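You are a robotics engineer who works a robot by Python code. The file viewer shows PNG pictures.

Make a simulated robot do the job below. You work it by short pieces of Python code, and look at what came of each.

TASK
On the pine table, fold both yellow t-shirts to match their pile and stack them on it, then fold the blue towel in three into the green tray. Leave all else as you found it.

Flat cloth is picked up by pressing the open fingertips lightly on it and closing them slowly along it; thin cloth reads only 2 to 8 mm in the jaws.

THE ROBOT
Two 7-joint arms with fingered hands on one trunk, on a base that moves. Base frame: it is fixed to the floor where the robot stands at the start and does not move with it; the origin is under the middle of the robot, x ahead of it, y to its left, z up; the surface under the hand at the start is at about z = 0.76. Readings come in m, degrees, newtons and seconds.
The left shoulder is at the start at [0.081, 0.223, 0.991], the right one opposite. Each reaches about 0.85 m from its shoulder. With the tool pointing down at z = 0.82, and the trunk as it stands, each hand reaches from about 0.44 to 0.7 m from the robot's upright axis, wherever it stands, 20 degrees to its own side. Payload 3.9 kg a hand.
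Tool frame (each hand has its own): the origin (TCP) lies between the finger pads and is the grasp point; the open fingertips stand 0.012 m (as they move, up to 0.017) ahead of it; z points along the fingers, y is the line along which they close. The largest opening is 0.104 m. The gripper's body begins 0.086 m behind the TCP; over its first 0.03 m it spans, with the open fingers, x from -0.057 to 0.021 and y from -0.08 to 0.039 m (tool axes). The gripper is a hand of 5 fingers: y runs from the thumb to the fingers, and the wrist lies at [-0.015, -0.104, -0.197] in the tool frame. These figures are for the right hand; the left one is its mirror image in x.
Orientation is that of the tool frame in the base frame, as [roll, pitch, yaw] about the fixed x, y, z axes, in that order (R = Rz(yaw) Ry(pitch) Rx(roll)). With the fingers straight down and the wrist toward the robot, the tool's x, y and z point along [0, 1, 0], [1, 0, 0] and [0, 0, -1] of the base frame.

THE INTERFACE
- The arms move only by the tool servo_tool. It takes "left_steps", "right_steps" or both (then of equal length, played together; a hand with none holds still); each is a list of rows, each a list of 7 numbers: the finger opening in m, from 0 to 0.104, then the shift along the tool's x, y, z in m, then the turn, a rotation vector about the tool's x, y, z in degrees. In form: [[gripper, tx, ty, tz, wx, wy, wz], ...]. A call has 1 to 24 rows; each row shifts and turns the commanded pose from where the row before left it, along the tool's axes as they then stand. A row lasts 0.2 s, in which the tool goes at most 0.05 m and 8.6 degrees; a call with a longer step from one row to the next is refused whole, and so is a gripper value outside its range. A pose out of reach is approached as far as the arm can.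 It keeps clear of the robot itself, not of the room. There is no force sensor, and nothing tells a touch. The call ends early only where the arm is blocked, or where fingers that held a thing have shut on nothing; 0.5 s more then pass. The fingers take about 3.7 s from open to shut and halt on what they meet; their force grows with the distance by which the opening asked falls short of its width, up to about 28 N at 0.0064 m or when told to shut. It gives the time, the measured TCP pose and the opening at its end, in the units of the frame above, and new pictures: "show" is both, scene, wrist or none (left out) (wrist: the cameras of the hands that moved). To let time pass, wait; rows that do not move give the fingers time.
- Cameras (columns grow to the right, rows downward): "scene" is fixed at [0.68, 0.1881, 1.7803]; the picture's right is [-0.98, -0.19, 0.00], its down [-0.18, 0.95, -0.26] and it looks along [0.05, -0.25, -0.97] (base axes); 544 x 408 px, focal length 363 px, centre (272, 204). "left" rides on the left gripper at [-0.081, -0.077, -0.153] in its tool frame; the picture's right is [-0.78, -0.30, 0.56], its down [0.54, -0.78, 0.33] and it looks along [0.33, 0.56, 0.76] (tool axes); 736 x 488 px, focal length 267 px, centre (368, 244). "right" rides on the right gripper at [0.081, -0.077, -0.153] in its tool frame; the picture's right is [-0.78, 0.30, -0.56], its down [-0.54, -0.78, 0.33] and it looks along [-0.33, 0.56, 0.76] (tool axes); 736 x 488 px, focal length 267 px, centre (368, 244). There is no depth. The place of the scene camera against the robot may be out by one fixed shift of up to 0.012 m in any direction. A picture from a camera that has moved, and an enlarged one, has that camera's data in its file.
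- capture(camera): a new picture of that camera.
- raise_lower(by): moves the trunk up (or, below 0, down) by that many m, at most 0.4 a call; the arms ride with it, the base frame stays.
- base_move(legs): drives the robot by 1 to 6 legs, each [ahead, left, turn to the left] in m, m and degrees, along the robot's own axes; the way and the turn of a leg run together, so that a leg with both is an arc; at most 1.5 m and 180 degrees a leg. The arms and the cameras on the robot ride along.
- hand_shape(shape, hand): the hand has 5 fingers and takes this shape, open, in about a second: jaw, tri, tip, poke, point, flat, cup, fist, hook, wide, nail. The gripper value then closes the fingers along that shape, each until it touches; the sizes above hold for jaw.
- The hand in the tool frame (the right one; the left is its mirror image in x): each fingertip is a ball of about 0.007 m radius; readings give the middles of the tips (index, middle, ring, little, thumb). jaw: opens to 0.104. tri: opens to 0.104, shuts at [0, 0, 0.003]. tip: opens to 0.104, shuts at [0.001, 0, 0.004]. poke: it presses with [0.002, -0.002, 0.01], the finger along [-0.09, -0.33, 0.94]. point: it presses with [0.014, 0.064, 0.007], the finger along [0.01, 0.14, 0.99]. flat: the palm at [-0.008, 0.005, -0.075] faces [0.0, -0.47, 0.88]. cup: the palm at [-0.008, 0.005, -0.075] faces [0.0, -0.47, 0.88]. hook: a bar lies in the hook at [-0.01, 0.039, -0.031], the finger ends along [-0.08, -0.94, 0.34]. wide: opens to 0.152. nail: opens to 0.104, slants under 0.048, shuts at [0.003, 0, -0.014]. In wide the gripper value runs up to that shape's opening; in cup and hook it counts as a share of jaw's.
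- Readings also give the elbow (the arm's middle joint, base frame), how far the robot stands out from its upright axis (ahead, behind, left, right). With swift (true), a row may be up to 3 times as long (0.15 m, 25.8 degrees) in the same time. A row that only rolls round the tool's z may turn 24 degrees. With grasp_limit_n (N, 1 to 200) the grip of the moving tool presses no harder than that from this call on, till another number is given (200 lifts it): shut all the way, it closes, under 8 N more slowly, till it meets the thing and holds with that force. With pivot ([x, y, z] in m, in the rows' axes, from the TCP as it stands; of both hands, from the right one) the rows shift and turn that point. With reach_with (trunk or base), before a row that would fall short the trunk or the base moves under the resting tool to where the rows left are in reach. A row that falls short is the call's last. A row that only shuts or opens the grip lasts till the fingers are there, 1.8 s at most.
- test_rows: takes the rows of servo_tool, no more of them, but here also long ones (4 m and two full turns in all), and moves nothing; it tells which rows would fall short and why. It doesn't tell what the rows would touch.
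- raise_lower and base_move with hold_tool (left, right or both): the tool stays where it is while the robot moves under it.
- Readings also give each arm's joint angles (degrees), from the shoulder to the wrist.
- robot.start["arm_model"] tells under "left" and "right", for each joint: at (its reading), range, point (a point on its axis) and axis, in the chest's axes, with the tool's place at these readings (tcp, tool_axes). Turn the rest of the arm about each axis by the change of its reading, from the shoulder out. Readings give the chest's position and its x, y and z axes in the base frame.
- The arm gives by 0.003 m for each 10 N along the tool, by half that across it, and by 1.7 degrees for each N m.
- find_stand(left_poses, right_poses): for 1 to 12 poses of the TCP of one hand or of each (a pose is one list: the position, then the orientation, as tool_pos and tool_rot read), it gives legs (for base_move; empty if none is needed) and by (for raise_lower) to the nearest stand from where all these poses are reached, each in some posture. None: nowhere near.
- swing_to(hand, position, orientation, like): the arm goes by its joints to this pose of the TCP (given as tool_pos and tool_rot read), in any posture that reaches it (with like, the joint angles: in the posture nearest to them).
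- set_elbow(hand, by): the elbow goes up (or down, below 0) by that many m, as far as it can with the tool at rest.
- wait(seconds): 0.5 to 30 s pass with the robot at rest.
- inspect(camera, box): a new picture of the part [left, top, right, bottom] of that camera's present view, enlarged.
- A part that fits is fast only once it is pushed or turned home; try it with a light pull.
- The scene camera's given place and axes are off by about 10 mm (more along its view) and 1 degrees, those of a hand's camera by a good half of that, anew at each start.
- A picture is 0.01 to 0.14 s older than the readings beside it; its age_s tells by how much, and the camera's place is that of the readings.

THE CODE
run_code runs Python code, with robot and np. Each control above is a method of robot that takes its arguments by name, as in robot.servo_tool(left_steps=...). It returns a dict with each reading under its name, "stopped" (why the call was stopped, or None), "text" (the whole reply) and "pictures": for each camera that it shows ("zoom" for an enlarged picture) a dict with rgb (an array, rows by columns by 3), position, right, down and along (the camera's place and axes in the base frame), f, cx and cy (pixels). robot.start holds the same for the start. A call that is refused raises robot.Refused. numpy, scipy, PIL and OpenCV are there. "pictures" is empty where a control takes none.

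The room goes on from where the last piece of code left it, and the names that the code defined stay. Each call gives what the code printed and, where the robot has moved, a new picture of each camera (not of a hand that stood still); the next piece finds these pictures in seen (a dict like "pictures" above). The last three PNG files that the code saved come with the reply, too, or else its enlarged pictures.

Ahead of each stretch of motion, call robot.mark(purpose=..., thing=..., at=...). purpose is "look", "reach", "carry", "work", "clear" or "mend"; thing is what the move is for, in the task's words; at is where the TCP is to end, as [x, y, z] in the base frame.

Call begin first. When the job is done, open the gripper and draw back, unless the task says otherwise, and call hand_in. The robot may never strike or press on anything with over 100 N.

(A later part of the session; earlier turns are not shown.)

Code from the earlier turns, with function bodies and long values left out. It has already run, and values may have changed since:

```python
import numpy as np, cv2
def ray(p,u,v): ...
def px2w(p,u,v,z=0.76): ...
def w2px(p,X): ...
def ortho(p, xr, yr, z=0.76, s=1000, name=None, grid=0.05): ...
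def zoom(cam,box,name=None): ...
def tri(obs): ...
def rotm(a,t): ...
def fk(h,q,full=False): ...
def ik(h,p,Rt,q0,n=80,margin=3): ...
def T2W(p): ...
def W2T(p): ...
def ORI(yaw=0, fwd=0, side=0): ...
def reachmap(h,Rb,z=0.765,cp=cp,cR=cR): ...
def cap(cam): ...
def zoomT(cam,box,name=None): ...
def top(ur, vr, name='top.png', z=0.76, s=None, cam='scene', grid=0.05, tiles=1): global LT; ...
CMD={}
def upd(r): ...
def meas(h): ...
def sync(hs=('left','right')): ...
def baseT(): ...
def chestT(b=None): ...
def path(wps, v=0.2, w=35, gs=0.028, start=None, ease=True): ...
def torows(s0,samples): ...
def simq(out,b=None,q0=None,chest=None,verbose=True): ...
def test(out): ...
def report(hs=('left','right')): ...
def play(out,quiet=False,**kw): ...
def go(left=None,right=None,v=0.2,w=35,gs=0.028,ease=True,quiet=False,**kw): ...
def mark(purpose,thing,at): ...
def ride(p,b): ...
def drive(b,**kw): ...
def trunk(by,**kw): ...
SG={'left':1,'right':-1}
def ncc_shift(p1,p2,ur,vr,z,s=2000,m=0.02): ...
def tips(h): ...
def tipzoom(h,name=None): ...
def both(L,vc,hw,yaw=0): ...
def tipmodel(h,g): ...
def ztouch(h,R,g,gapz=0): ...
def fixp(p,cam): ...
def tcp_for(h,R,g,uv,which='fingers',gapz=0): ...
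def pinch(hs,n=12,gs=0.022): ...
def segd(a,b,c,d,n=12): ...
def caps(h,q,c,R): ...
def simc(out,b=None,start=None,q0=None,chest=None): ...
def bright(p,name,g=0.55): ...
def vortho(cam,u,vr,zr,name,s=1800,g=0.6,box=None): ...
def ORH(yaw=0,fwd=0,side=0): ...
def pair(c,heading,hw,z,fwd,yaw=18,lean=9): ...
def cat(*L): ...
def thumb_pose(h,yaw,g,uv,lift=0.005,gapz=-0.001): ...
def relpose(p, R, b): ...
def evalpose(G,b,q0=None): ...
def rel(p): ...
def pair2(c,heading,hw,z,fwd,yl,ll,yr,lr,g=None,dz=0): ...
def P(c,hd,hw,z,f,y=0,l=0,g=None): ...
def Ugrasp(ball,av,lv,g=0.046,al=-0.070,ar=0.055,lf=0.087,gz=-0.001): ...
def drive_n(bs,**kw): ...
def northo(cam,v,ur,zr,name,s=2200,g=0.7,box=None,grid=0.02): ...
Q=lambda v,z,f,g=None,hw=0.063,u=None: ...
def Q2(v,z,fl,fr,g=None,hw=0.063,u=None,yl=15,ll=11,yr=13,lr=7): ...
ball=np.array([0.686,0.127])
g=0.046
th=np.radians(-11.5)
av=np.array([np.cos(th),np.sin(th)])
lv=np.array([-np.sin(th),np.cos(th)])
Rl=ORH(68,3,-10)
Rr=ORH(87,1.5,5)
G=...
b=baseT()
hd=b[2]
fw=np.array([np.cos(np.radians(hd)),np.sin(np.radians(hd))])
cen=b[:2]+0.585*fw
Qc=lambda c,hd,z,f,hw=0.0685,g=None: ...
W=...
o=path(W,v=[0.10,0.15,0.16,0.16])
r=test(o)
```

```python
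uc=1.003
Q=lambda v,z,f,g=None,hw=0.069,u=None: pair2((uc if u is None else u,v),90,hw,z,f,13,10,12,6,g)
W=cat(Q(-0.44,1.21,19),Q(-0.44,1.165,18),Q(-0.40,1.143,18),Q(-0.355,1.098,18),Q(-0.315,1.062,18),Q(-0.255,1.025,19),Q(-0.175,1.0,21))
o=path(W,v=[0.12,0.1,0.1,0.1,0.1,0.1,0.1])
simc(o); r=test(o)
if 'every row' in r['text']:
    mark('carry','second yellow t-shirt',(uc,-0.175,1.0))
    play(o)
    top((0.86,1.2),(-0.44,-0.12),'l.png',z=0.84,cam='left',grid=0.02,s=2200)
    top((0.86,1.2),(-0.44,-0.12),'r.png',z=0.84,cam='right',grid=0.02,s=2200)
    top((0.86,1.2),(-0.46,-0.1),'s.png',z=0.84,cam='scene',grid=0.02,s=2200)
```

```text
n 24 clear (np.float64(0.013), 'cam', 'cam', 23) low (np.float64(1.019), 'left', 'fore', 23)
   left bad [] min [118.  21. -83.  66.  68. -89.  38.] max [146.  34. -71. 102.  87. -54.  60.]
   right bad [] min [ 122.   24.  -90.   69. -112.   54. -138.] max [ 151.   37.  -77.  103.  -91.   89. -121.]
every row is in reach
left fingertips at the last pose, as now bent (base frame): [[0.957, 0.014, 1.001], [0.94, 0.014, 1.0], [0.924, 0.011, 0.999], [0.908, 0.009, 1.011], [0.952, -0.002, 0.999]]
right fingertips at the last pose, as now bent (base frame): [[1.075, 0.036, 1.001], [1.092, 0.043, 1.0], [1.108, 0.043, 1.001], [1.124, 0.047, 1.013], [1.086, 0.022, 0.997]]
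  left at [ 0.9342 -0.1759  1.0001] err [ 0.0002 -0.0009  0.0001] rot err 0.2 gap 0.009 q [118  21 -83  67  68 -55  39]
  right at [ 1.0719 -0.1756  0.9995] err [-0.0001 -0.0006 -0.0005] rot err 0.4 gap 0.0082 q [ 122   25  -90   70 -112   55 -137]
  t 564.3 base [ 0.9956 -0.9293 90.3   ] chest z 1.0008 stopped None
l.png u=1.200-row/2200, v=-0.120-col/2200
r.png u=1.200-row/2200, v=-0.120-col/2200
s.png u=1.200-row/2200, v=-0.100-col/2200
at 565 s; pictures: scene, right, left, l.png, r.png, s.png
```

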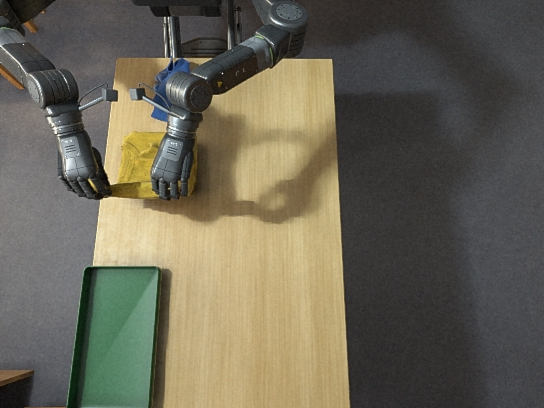

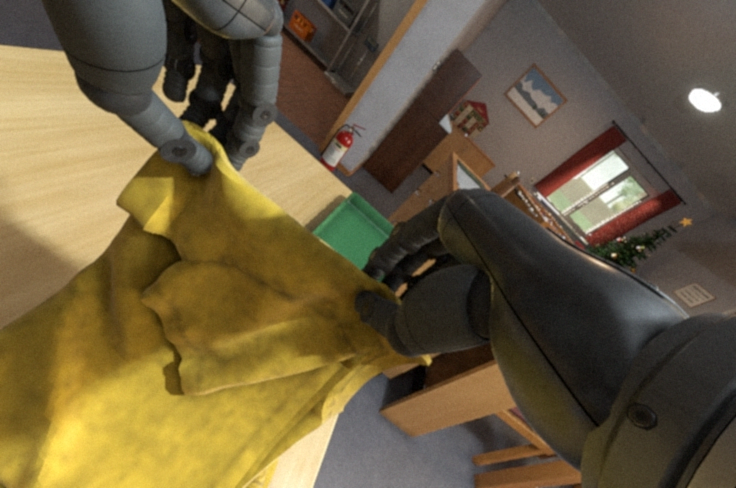

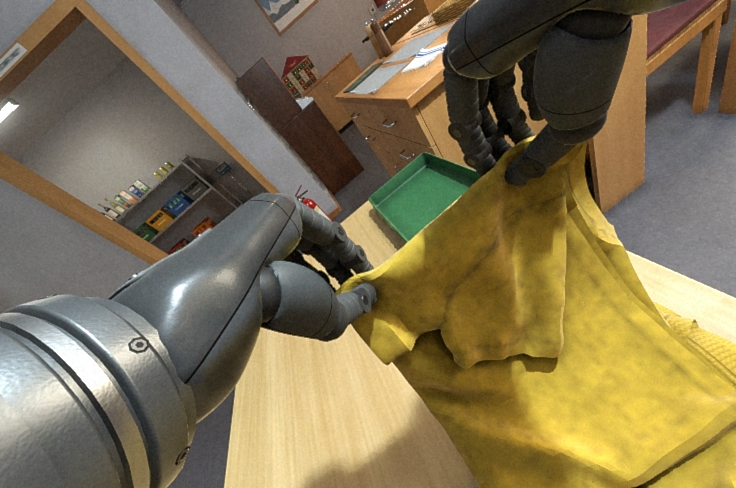

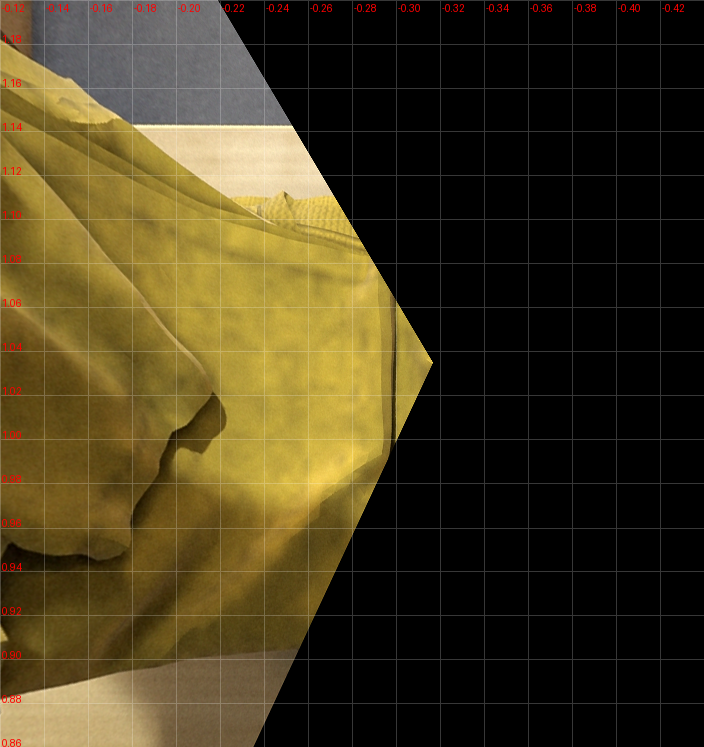

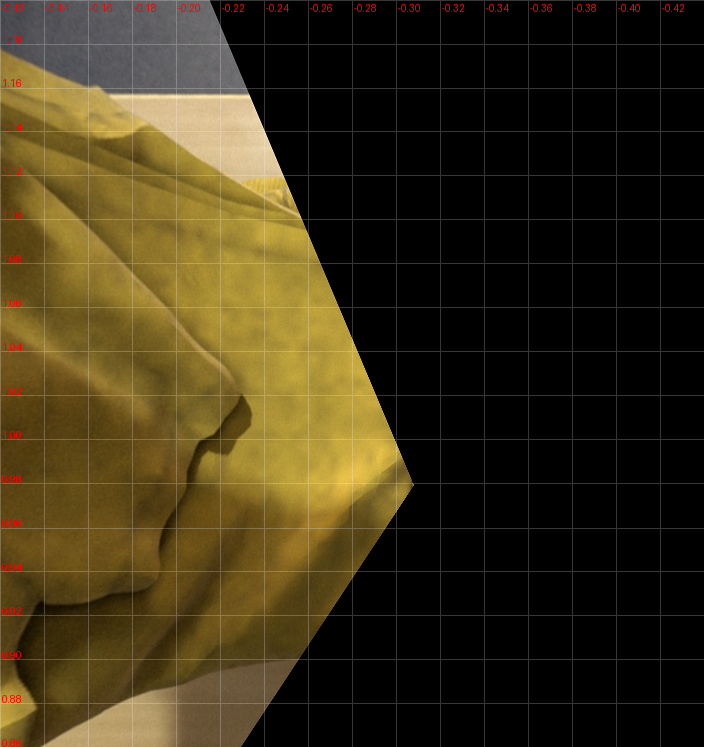

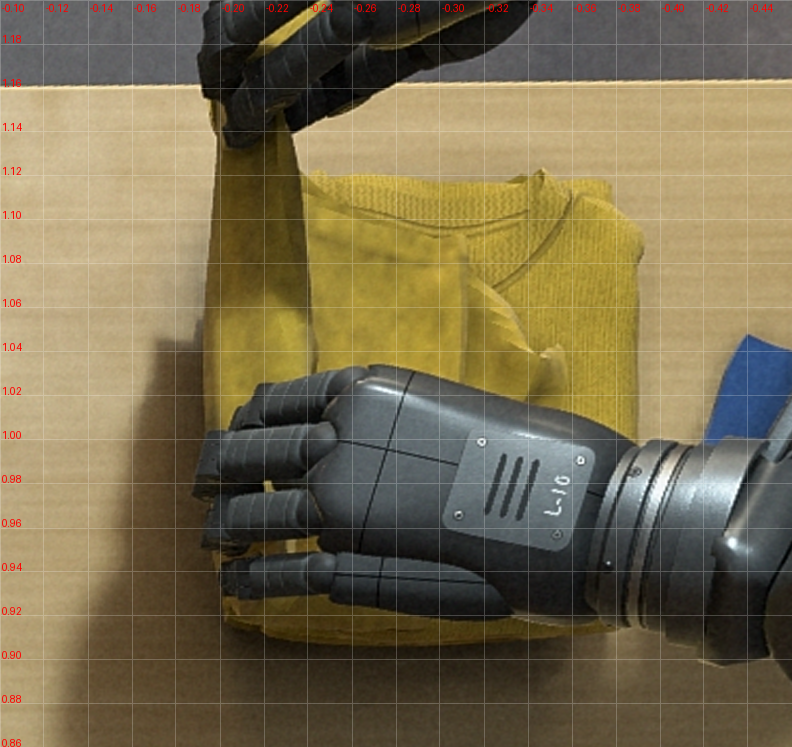

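```python
Q3=lambda v,z,fl,fr,g=None,hw=0.069: Q2(v,z,fl,fr,g,hw,None,13,10,12,6)
o0=path(cat(Q(-0.159,0.999,22)),v=0.05,ease=False)
W=cat(Q3(-0.222,1.003,25,24),Q3(-0.272,0.974,30,25),Q3(-0.305,0.921,37,25),Q3(-0.326,0.880,41,25),Q3(-0.354,0.868,41,25),Q3(-0.381,0.863,40,25))
o=path(W,v=[0.1,0.1,0.09,0.08,0.06,0.05],start={h:o0[h][-1] for h in SG})
oo={h:o0[h]+o[h] for h in SG}
simc(oo); r=test(oo)
if 'every row' in r['text']:
    mark('work','second yellow t-shirt',(uc,-0.381,0.863))
    play(o0,quiet=True); play(o)
    top((0.86,1.2),(-0.48,-0.14),'s.png',z=0.85,cam='scene',grid=0.02,s=2600)
    bright(zoomT('left',[300,130,700,488]),'l.png'); bright(zoomT('right',[36,130,436,488]),'r.png')
```

```text
n 21 clear (np.float64(0.012), 'cam', 'cam', 3) low (np.float64(0.883), 'left', 'wrist', 20)
   left bad [] min [ 98.  19. -92.  62.   7. -73.  36.] max [118.  42. -83. 132.  68. -52.  87.]
   right bad [] min [ 112.   23.  -97.   66. -148.   52. -140.] max [ 123.   44.  -90.  129. -112.   72.  -94.]
every row is in reach
left fingertips at the last pose, as now bent (base frame): [[0.996, -0.189, 0.868], [0.979, -0.19, 0.868], [0.962, -0.192, 0.867], [0.947, -0.197, 0.878], [0.99, -0.204, 0.86]]
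right fingertips at the last pose, as now bent (base frame): [[1.114, -0.166, 0.864], [1.131, -0.16, 0.863], [1.147, -0.159, 0.865], [1.163, -0.156, 0.876], [1.124, -0.181, 0.86]]
  left at [ 0.934  -0.3815  0.8633] err [-0.     -0.0005  0.0003] rot err 0.3 gap 0.009 q [ 98  43 -92 133   6 -74  87]
  right at [ 1.0719 -0.3814  0.863 ] err [-0.0001 -0.0004  0.    ] rot err 0.3 gap 0.0082 q [ 112   44  -96  130 -148   72  -94]
  t 570.1 base [ 0.9956 -0.9293 90.3   ] chest z 1.0008 stopped None
s.png u=1.200-row/2600, v=-0.140-col/2600
at 570 s; pictures: scene, right, left, s.png, l.png, r.png
```

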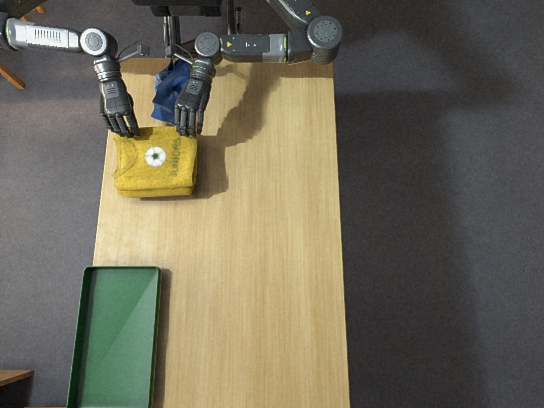

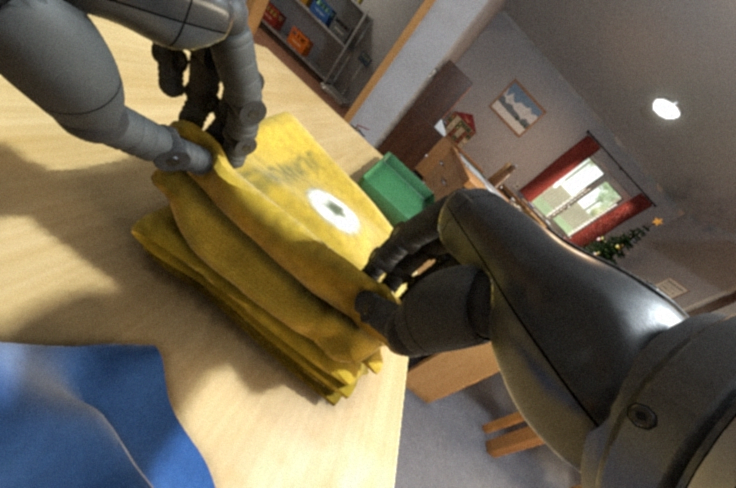

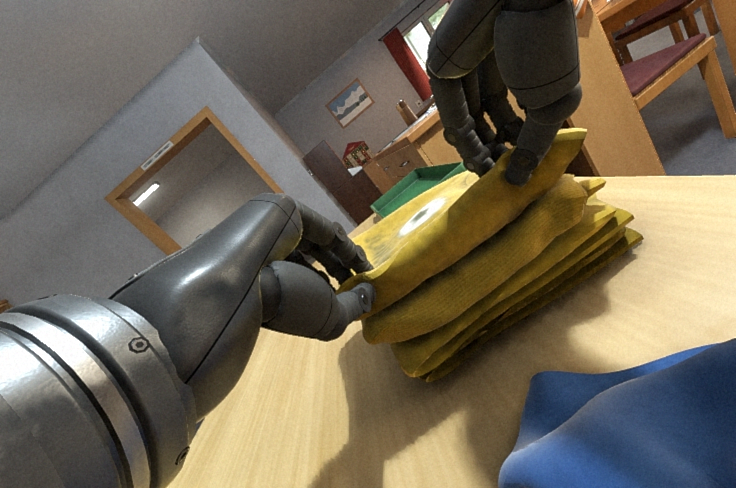

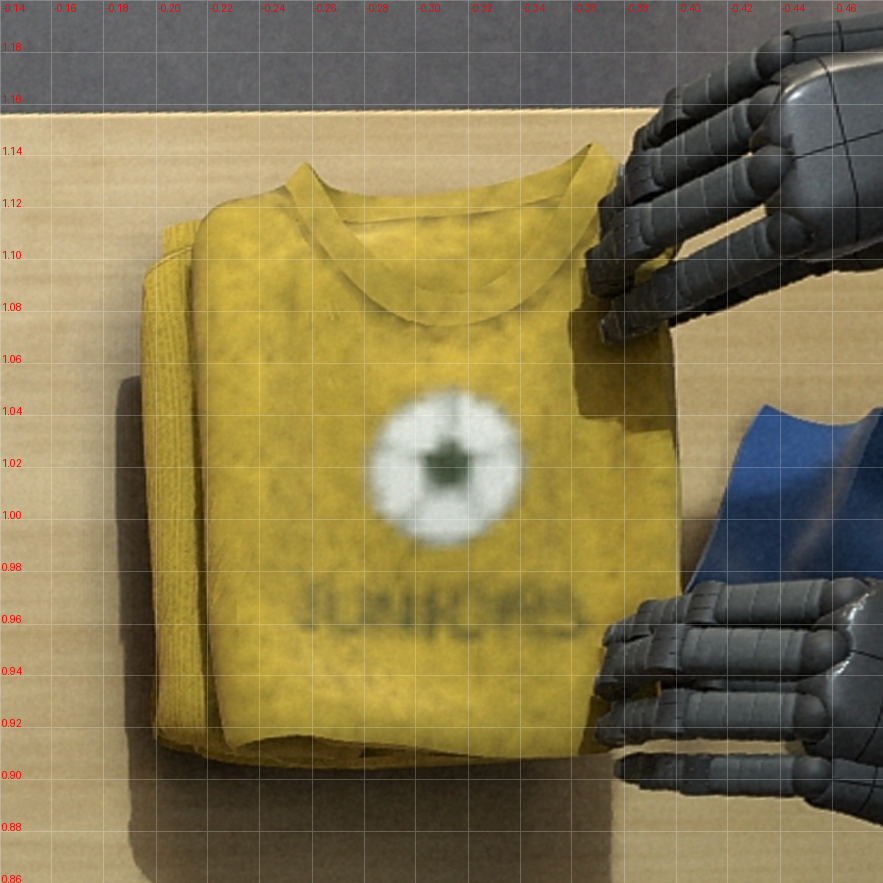

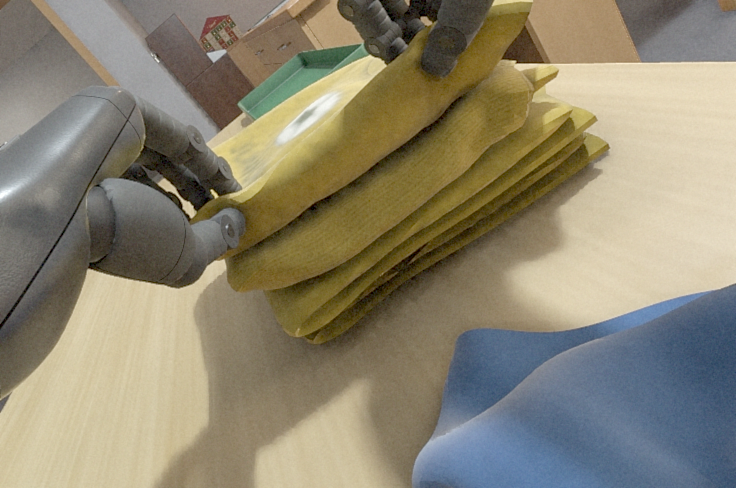

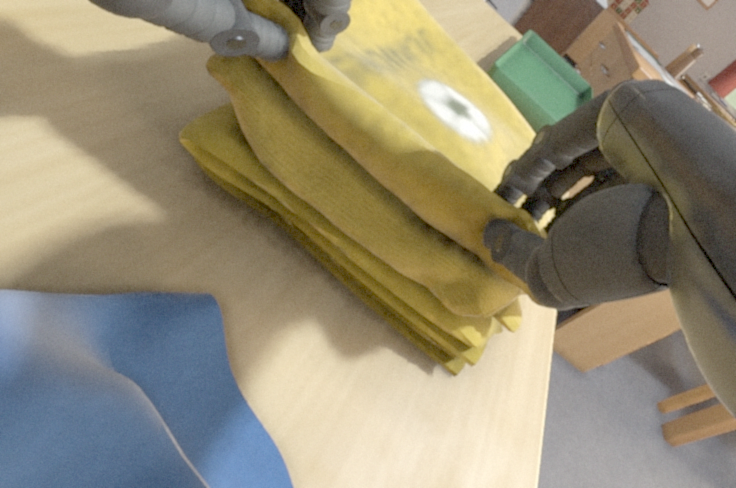

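```python
W=cat(Q3(-0.392,0.862,33,22,0.028),Q3(-0.404,0.868,26,18,0.03),Q2(-0.42,0.91,16,13,0.04,0.078,None,12,9,11,6),Q2(-0.455,0.95,0,0,0.05,0.115,None,8,3,8,3))
o=path(W,v=[0.05,0.05,0.1,0.15])
simc(o); r=test(o)
if 'every row' in r['text']:
    mark('clear','second yellow t-shirt',(uc,-0.455,0.95))
    play(o)
    top((0.86,1.2),(-0.48,-0.14),'s.png',z=0.85,cam='scene',grid=0.02,s=2600)
    bright(zoomT('left',[360,150,736,488]),'l.png'); bright(zoomT('right',[0,150,376,488]),'r.png')
```

```text
n 12 clear (np.float64(0.016), 'cam', 'cam', 6) low (np.float64(0.884), 'left', 'wrist', 0)
   left bad [] min [ 98.  42. -92. 122.   8. -89.  72.] max [121.  42. -77. 132.  79. -73.  86.]
   right bad [] min [ 112.   44.  -96.  124. -148.   72. -109.] max [129.  48. -86. 130. -98.  84. -95.]
every row is in reach
left fingertips at the last pose, as now bent (base frame): [[0.963, -0.269, 0.946], [0.946, -0.271, 0.946], [0.93, -0.277, 0.948], [0.914, -0.275, 0.96], [0.959, -0.286, 0.95]]
right fingertips at the last pose, as now bent (base frame): [[1.173, -0.23, 0.946], [1.191, -0.225, 0.945], [1.207, -0.225, 0.948], [1.222, -0.219, 0.96], [1.183, -0.246, 0.949]]
  left at [ 0.8878 -0.4561  0.9506] err [-0.0002 -0.0011  0.0006] rot err 0.2 gap 0.0486 q [121  43 -76 122  79 -90  72]
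  right at [ 1.1182 -0.4551  0.9503] err [ 0.0002 -0.0001  0.0003] rot err 0.1 gap 0.0491 q [ 130   49  -86  124  -97   84 -109]
  t 573.3 base [ 0.9956 -0.9293 90.3   ] chest z 0.9996 stopped None
s.png u=1.200-row/2600, v=-0.140-col/2600
at 573 s; pictures: scene, right, left, s.png, l.png, r.png
```

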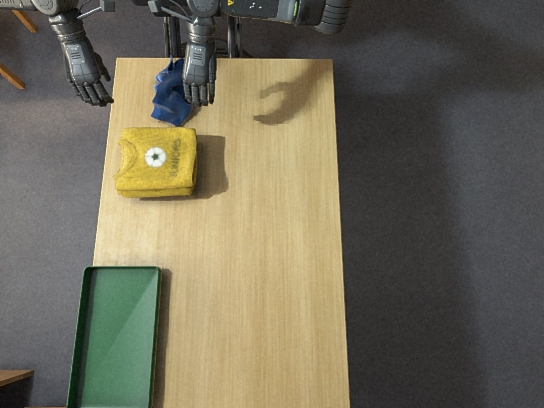

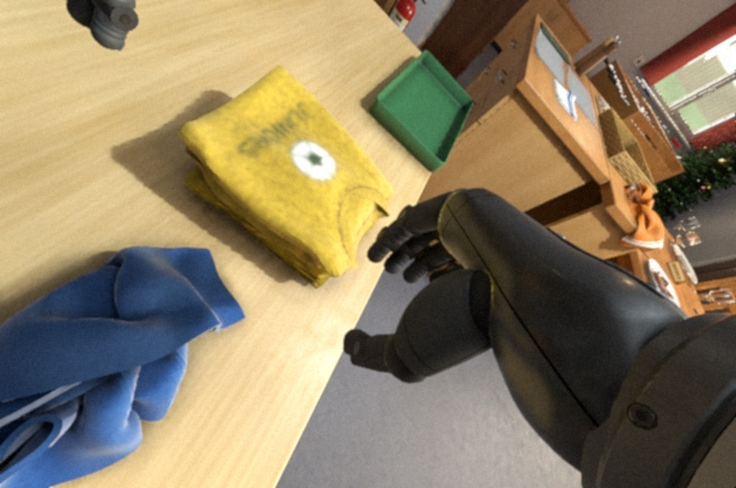

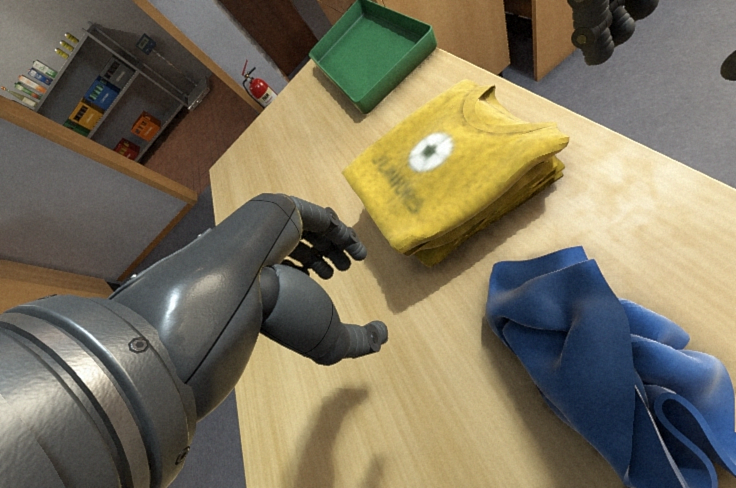

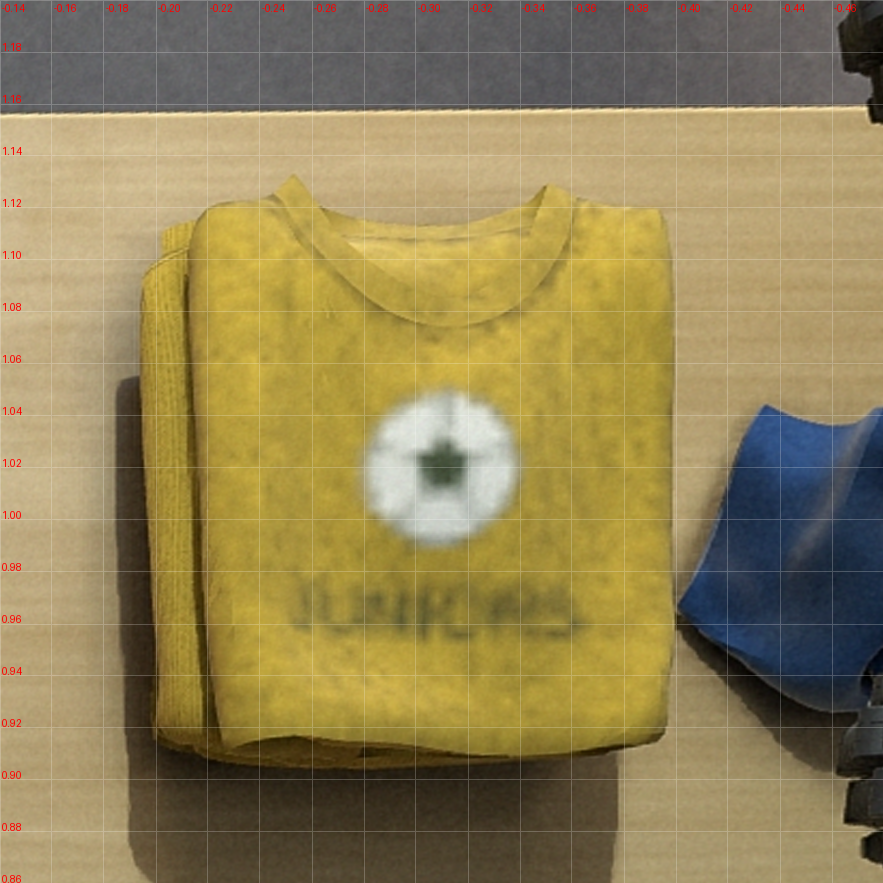

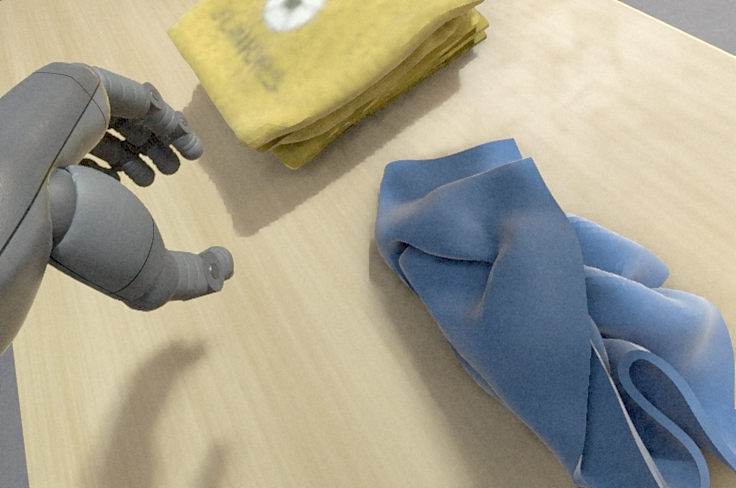

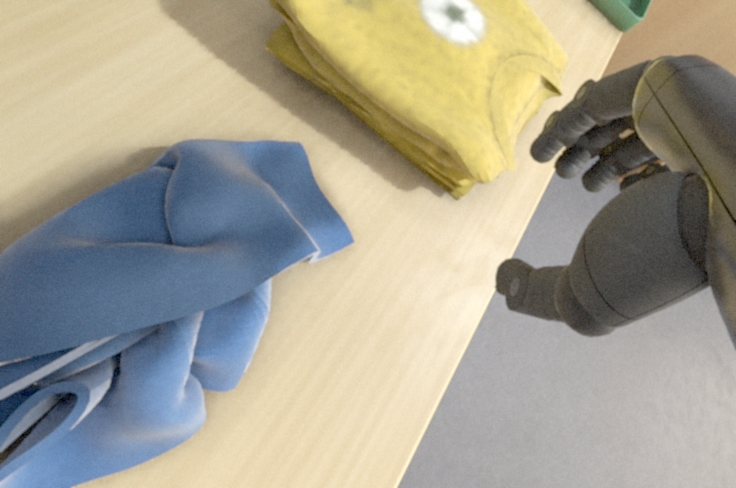

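```python
top((0.9,1.14),(-0.72,-0.4),'s.png',z=0.785,cam='scene',grid=0.02,s=3200)
top((0.9,1.14),(-0.72,-0.4),'l.png',z=0.785,cam='left',grid=0.02,s=3200)
top((0.9,1.14),(-0.72,-0.4),'r.png',z=0.785,cam='right',grid=0.02,s=3200)
```

```text
s.png u=1.140-row/3200, v=-0.400-col/3200
l.png u=1.140-row/3200, v=-0.400-col/3200
r.png u=1.140-row/3200, v=-0.400-col/3200
at 573 s; pictures: s.png, l.png, r.png
```

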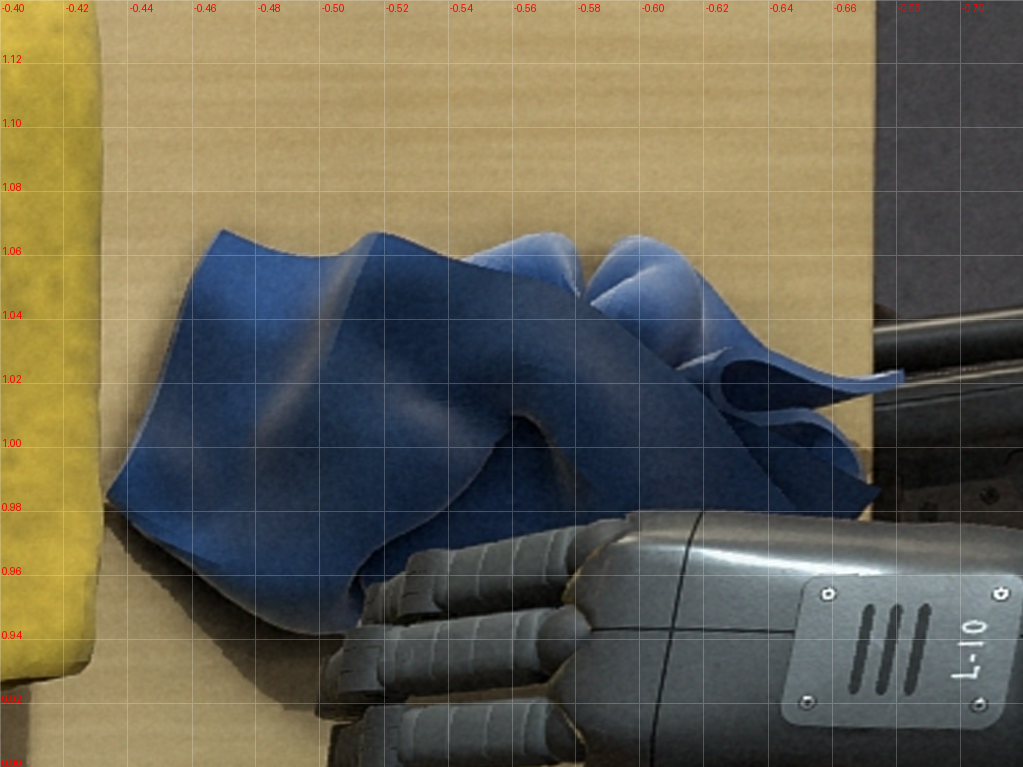

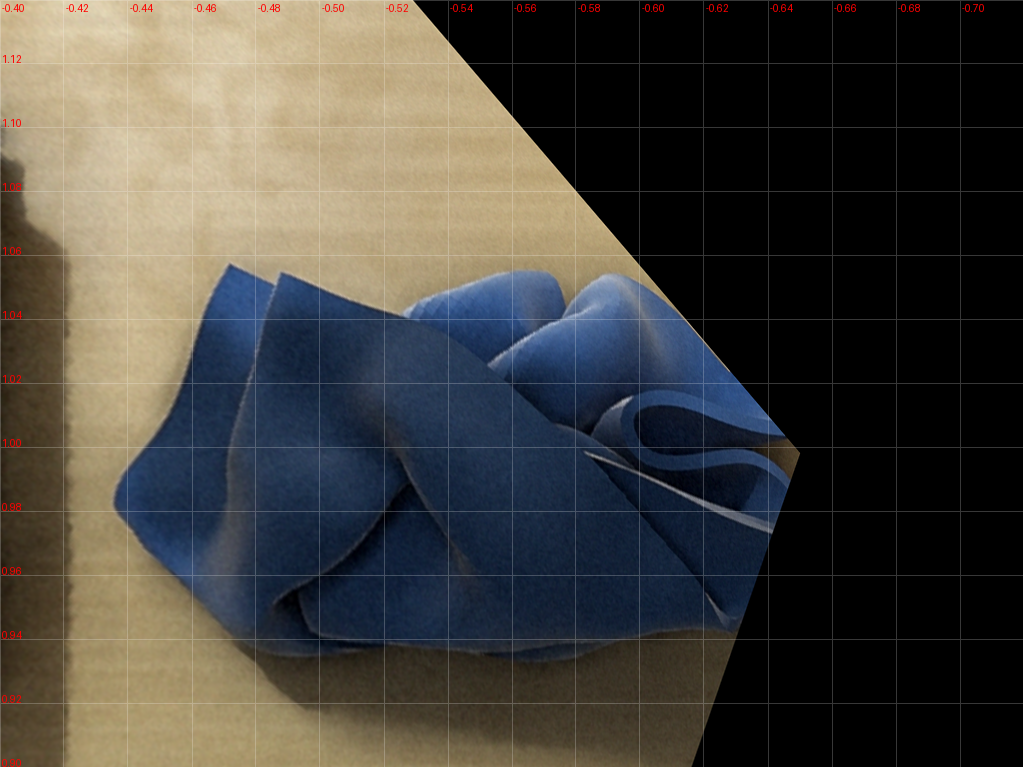

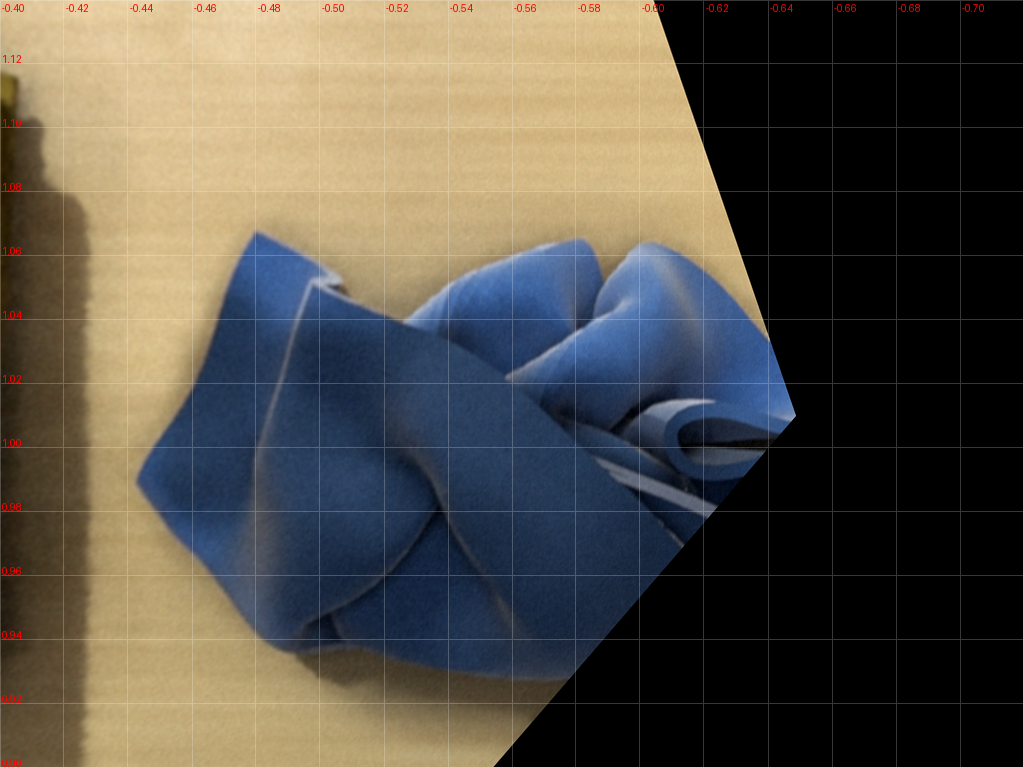

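```python
PL=cap('left'); PR=cap('right'); PS=cap('scene')
def trip(L,z):
    return tri([(p,*w2px(p,np.array([u,v,z]))) for p,u,v in L])
for n,(a_,b_,c_) in {'C1':((1.057,-0.472),(1.067,-0.480),(1.068,-0.470)),'ridge top':((1.054,-0.488),(1.052,-0.498),(1.067,-0.517)),'curl':((0.982,-0.436),(0.989,-0.443),(0.984,-0.434)),'loop':((1.009,-0.598),(1.002,-0.611),(1.019,-0.625)),'dent':((0.988,-0.529),(0.982,-0.537),(1.008,-0.558))}.items():
    X,e=trip([(PL,*a_),(PR,*b_),(PS,*c_)],0.785); print(n,X.round(3),np.round(e,4))
print(PL['position'],PR['position'],PS['position'])
bright(zoomT('left',[470,220,690,400]),'l.png'); bright(zoomT('right',[70,220,290,400]),'r.png'); bright(zoomT('scene',[140,48,220,132]),'s.png')
```

```text
C1 [ 1.066 -0.474  0.776] [0.0072 0.0044 0.0049]
ridge top [ 1.051 -0.498  0.816] [0.0077 0.0048 0.0047]
curl [ 0.985 -0.437  0.777] [0.0045 0.0038 0.001 ]
loop [ 1.006 -0.598  0.822] [0.0069 0.0056 0.0015]
dent [ 0.99  -0.533  0.825] [0.0071 0.0042 0.0056]
[ 0.9516 -0.5429  1.108 ] [ 1.0566 -0.5411  1.1073] [0.7007 0.0693 1.7803]
at 573 s; pictures: l.png, r.png, s.png
```

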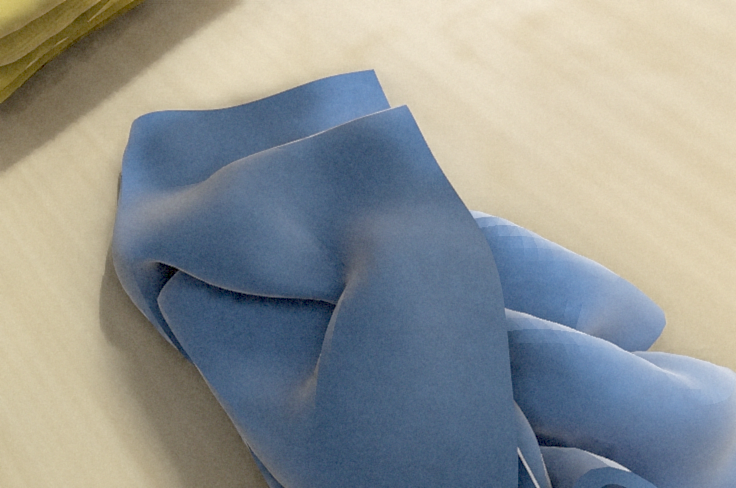

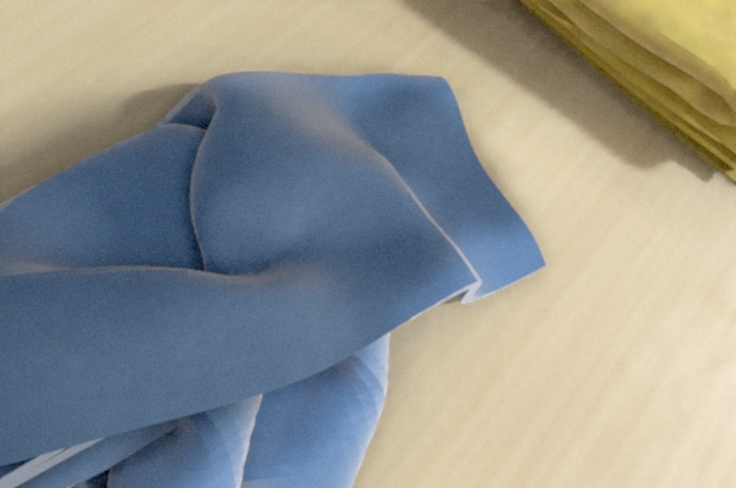

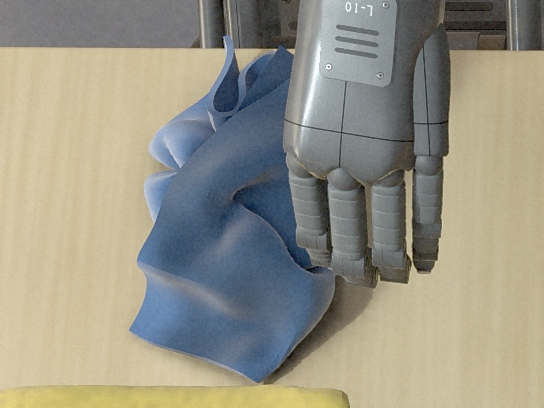

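```python
Rr=ORH(73,-8,0); g=0.04
pg=tcp_for('right',Rr,g,(1.037,-0.473),'fingers',0.001); print(pg,(tipmodel('right',g)@Rr.T+pg).round(3).tolist())
Lp=(np.array([0.76,-0.46,0.97]),ORH(88,0,0),0.05)
o=path({'right':[(pg+[0.012,0.003,0.085],Rr,g),(pg+[0.001,0.002,0.03],Rr,g),(pg,Rr,g)],'left':[Lp,Lp,Lp]},v=[0.18,0.1,0.05])
simc(o); r=test(o)
if 'every row' in r['text']:
    mark('reach','blue towel',pg)
    play(o); pinch(['right'],n=12)
    tipzoom('right','r.png'); bright(zoomT('scene',[120,40,230,132]),'s.png')
```

```text
[ 1.0268 -0.4978  0.7776] [[1.029, -0.47, 0.77], [1.045, -0.476, 0.77], [1.061, -0.479, 0.774], [1.076, -0.481, 0.785], [1.019, -0.525, 0.779]]
n 11 clear (np.float64(0.067), 'cam', 'cam', 0) low (np.float64(0.884), 'right', 'wrist', 10)
   left bad [] min [121.  46. -76. 123.  80. -93.  58.] max [123.  61. -74. 123.  83. -90.  69.]
   right bad [] min [ 117.   21. -102.  123. -110.   86. -102.] max [129.  45. -87. 126. -98.  95. -59.]
every row is in reach
left fingertips at the last pose, as now bent (base frame): [[0.833, -0.279, 0.966], [0.816, -0.281, 0.966], [0.8, -0.284, 0.969], [0.785, -0.283, 0.982], [0.836, -0.343, 0.967]]
right fingertips at the last pose, as now bent (base frame): [[1.099, -0.266, 0.769], [1.116, -0.268, 0.769], [1.132, -0.27, 0.773], [1.148, -0.268, 0.785], [1.098, -0.33, 0.779]]
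  right at [ 1.0263 -0.4976  0.7786] err [-0.0006  0.0002  0.001 ] rot err 0.1 gap 0.0405 q [ 117   21 -102  124 -110   92  -59]
  left at [ 0.7598 -0.4598  0.9698] err [-0.0002  0.0002 -0.0002] rot err 0.2 gap 0.0486 q [124  61 -75 123  84 -93  58]
  t 576.5 base [ 0.9956 -0.9293 90.3   ] chest z 0.9995 stopped None
  right at [ 1.0264 -0.4976  0.7783] err [-0.0005  0.0001  0.0007] rot err 0.1 gap 0.0117 q [ 117   21 -102  124 -110   92  -59]
  t 579.2 base [ 0.9956 -0.9293 90.3   ] chest z 0.9995 stopped None
[[0.0051, 0.0121, 0.0038], [-0.0107, 0.0116, 0.0032], [0.0011, -0.0071, 0.0017]]
at 579 s; pictures: scene, right, left, r.png, s.png
```

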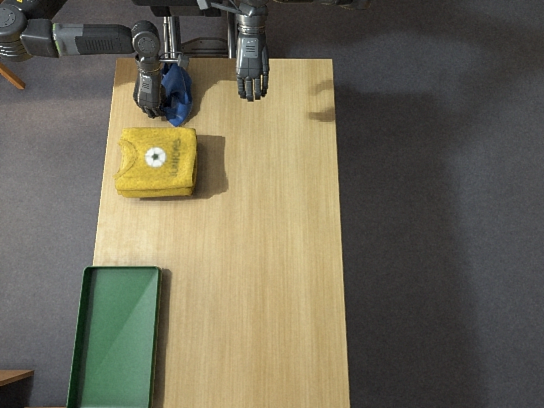

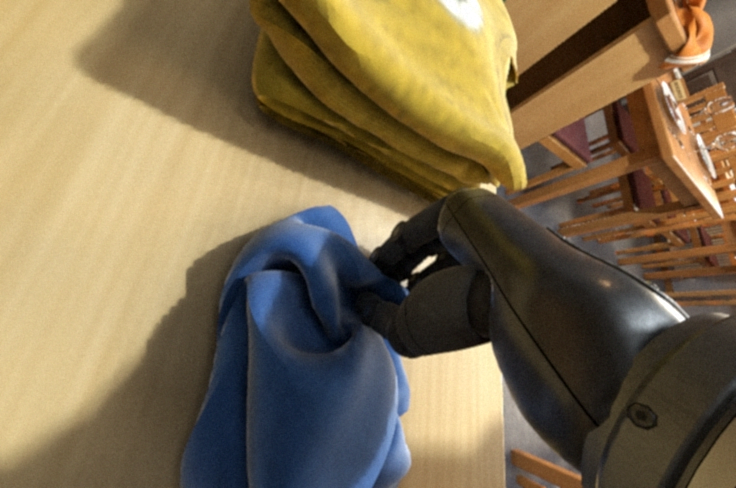

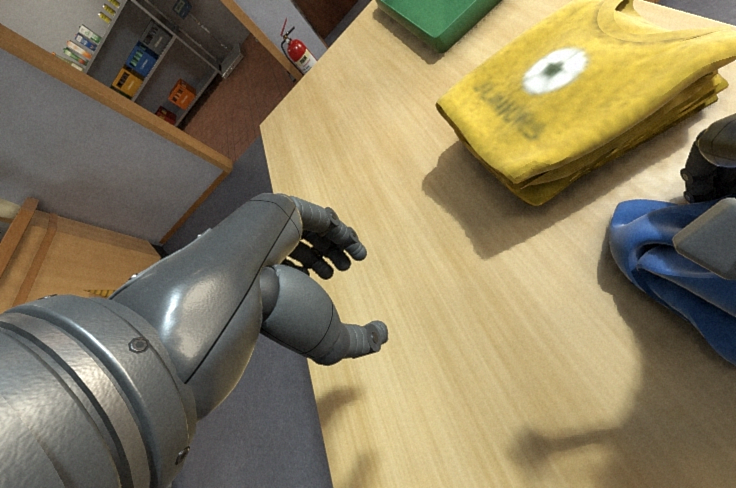

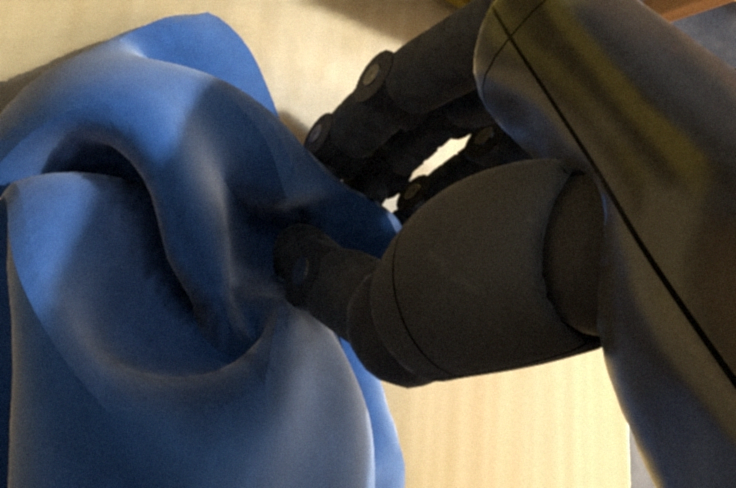

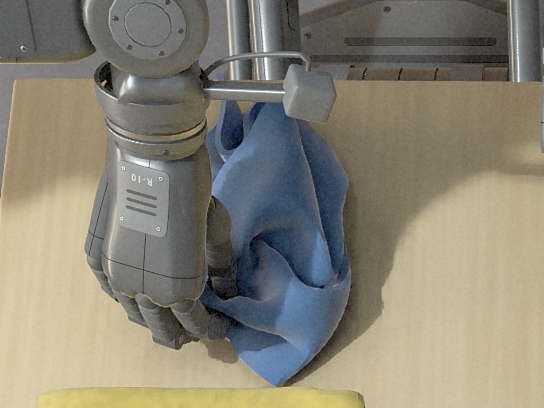

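```python
o=path({'right':[((1.03,-0.505,0.88),ORH(76,-8,0),None),((1.04,-0.51,1.08),ORH(82,0,0),None),((1.05,-0.49,1.25),ORH(88,12,0),None),((1.05,-0.46,1.40),ORH(90,28,0),None)]},v=[0.12,0.2,0.2,0.2])
simc(o); r=test(o)
if 'every row' in r['text']:
    mark('carry','blue towel',(1.05,-0.46,1.40))
    play(o)
    bright(zoomT('scene',[0,0,200,150]),'s.png')
```

```text
n 19 clear (np.float64(0.061), 'cam', 'cam', 6) low (np.float64(0.893), 'right', 'wrist', 0)
   left bad [] min [124.  61. -75. 123.  83. -93.  58.] max [124.  61. -75. 123.  83. -93.  58.]
   right bad [] min [ 118.    8. -102.   49. -109.   92. -140.] max [167.  25. -73. 124. -83. 110. -60.]
every row is in reach
right fingertips at the last pose, as now bent (base frame): [[1.11, -0.246, 1.402], [1.126, -0.244, 1.403], [1.142, -0.245, 1.404], [1.159, -0.246, 1.416], [1.117, -0.263, 1.396]]
  right at [ 1.0498 -0.4601  1.4   ] err [-0.0002 -0.0001  0.    ] rot err 0.3 gap 0.0077 q [ 169    8  -77   49 -100  100 -140]
  t 584.4 base [ 0.9956 -0.9293 90.3   ] chest z 0.9995 stopped None
at 584 s; pictures: scene, right, s.png
```

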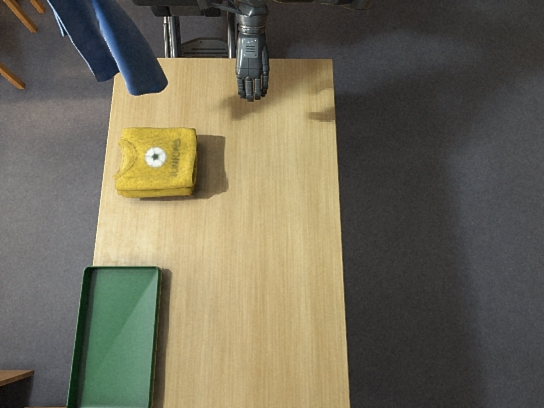

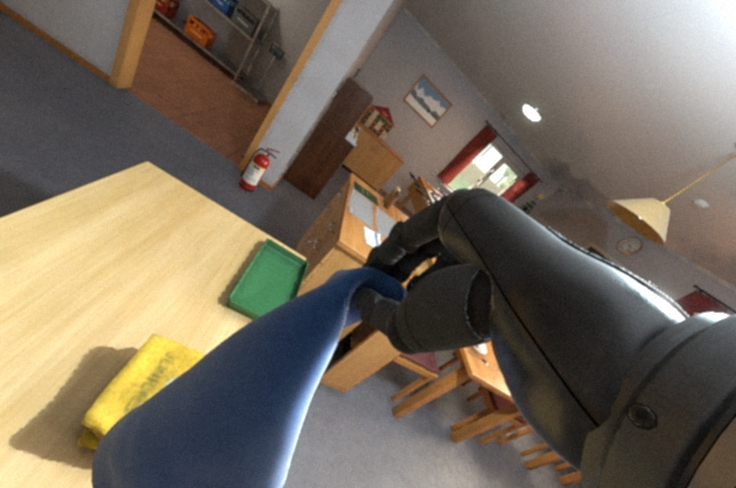

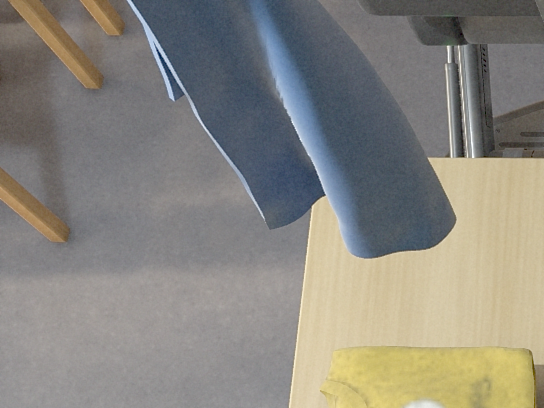

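```python
bright(cap('left'),'l.png')
northo('scene',-0.46,(0.88,1.25),(0.78,1.3),'s.png',s=1700,box=[20,0,200,135])
```

```text
at 588 s; pictures: l.png, s.png
```

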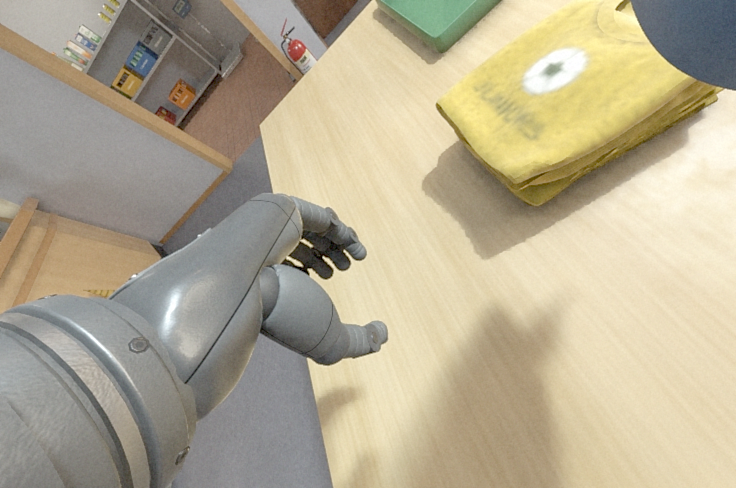

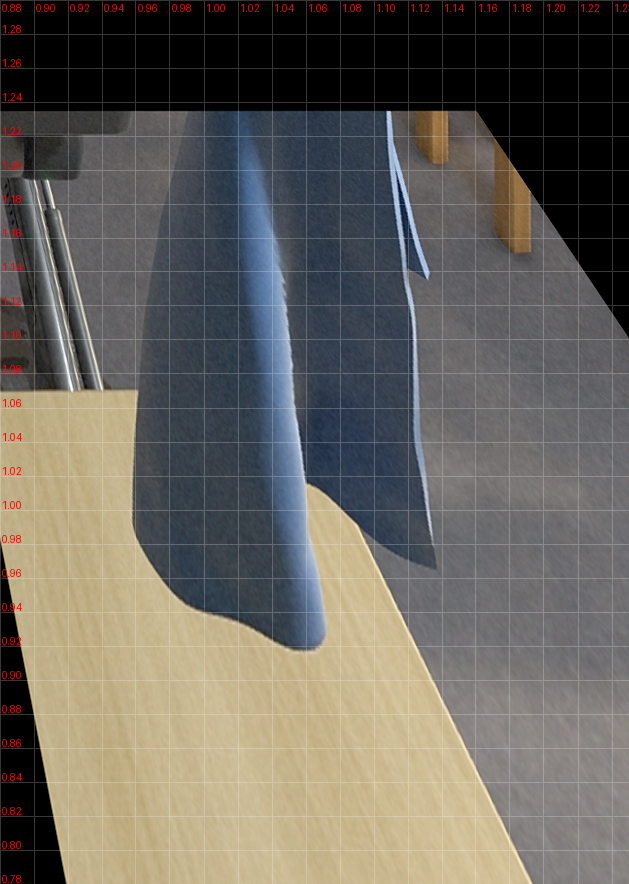

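```python
mark('carry','blue towel',(0.52,-0.02,1.40))
drive_n([(0.45,-1.01,62),(0.13,-0.72,35),(0.03,0.03,0)]); report()
p=cap('scene'); c=w2px(p,np.r_[CMD['right'][0][:2],1.1]); bright(zoomT('scene',[c[0]-80,c[1]-70,c[0]+80,c[1]+60]),'s.png')
```

```text
base [0.0234 0.0249 1.3   ] None
  left at [0.4888 0.2643 0.9699] err [0. 0. 0.] rot err 0.0 gap 0.0486 q [124  61 -74 123  84 -93  58]
  right at [ 0.4919 -0.0245  1.3995] err [0. 0. 0.] rot err 0.0 gap 0.0038 q [ 169    8  -77   49 -100  100 -140]
  t 598.4 base [0.0234 0.0249 1.3   ] chest z 0.9995 stopped None
at 599 s; pictures: scene, right, left, s.png
```

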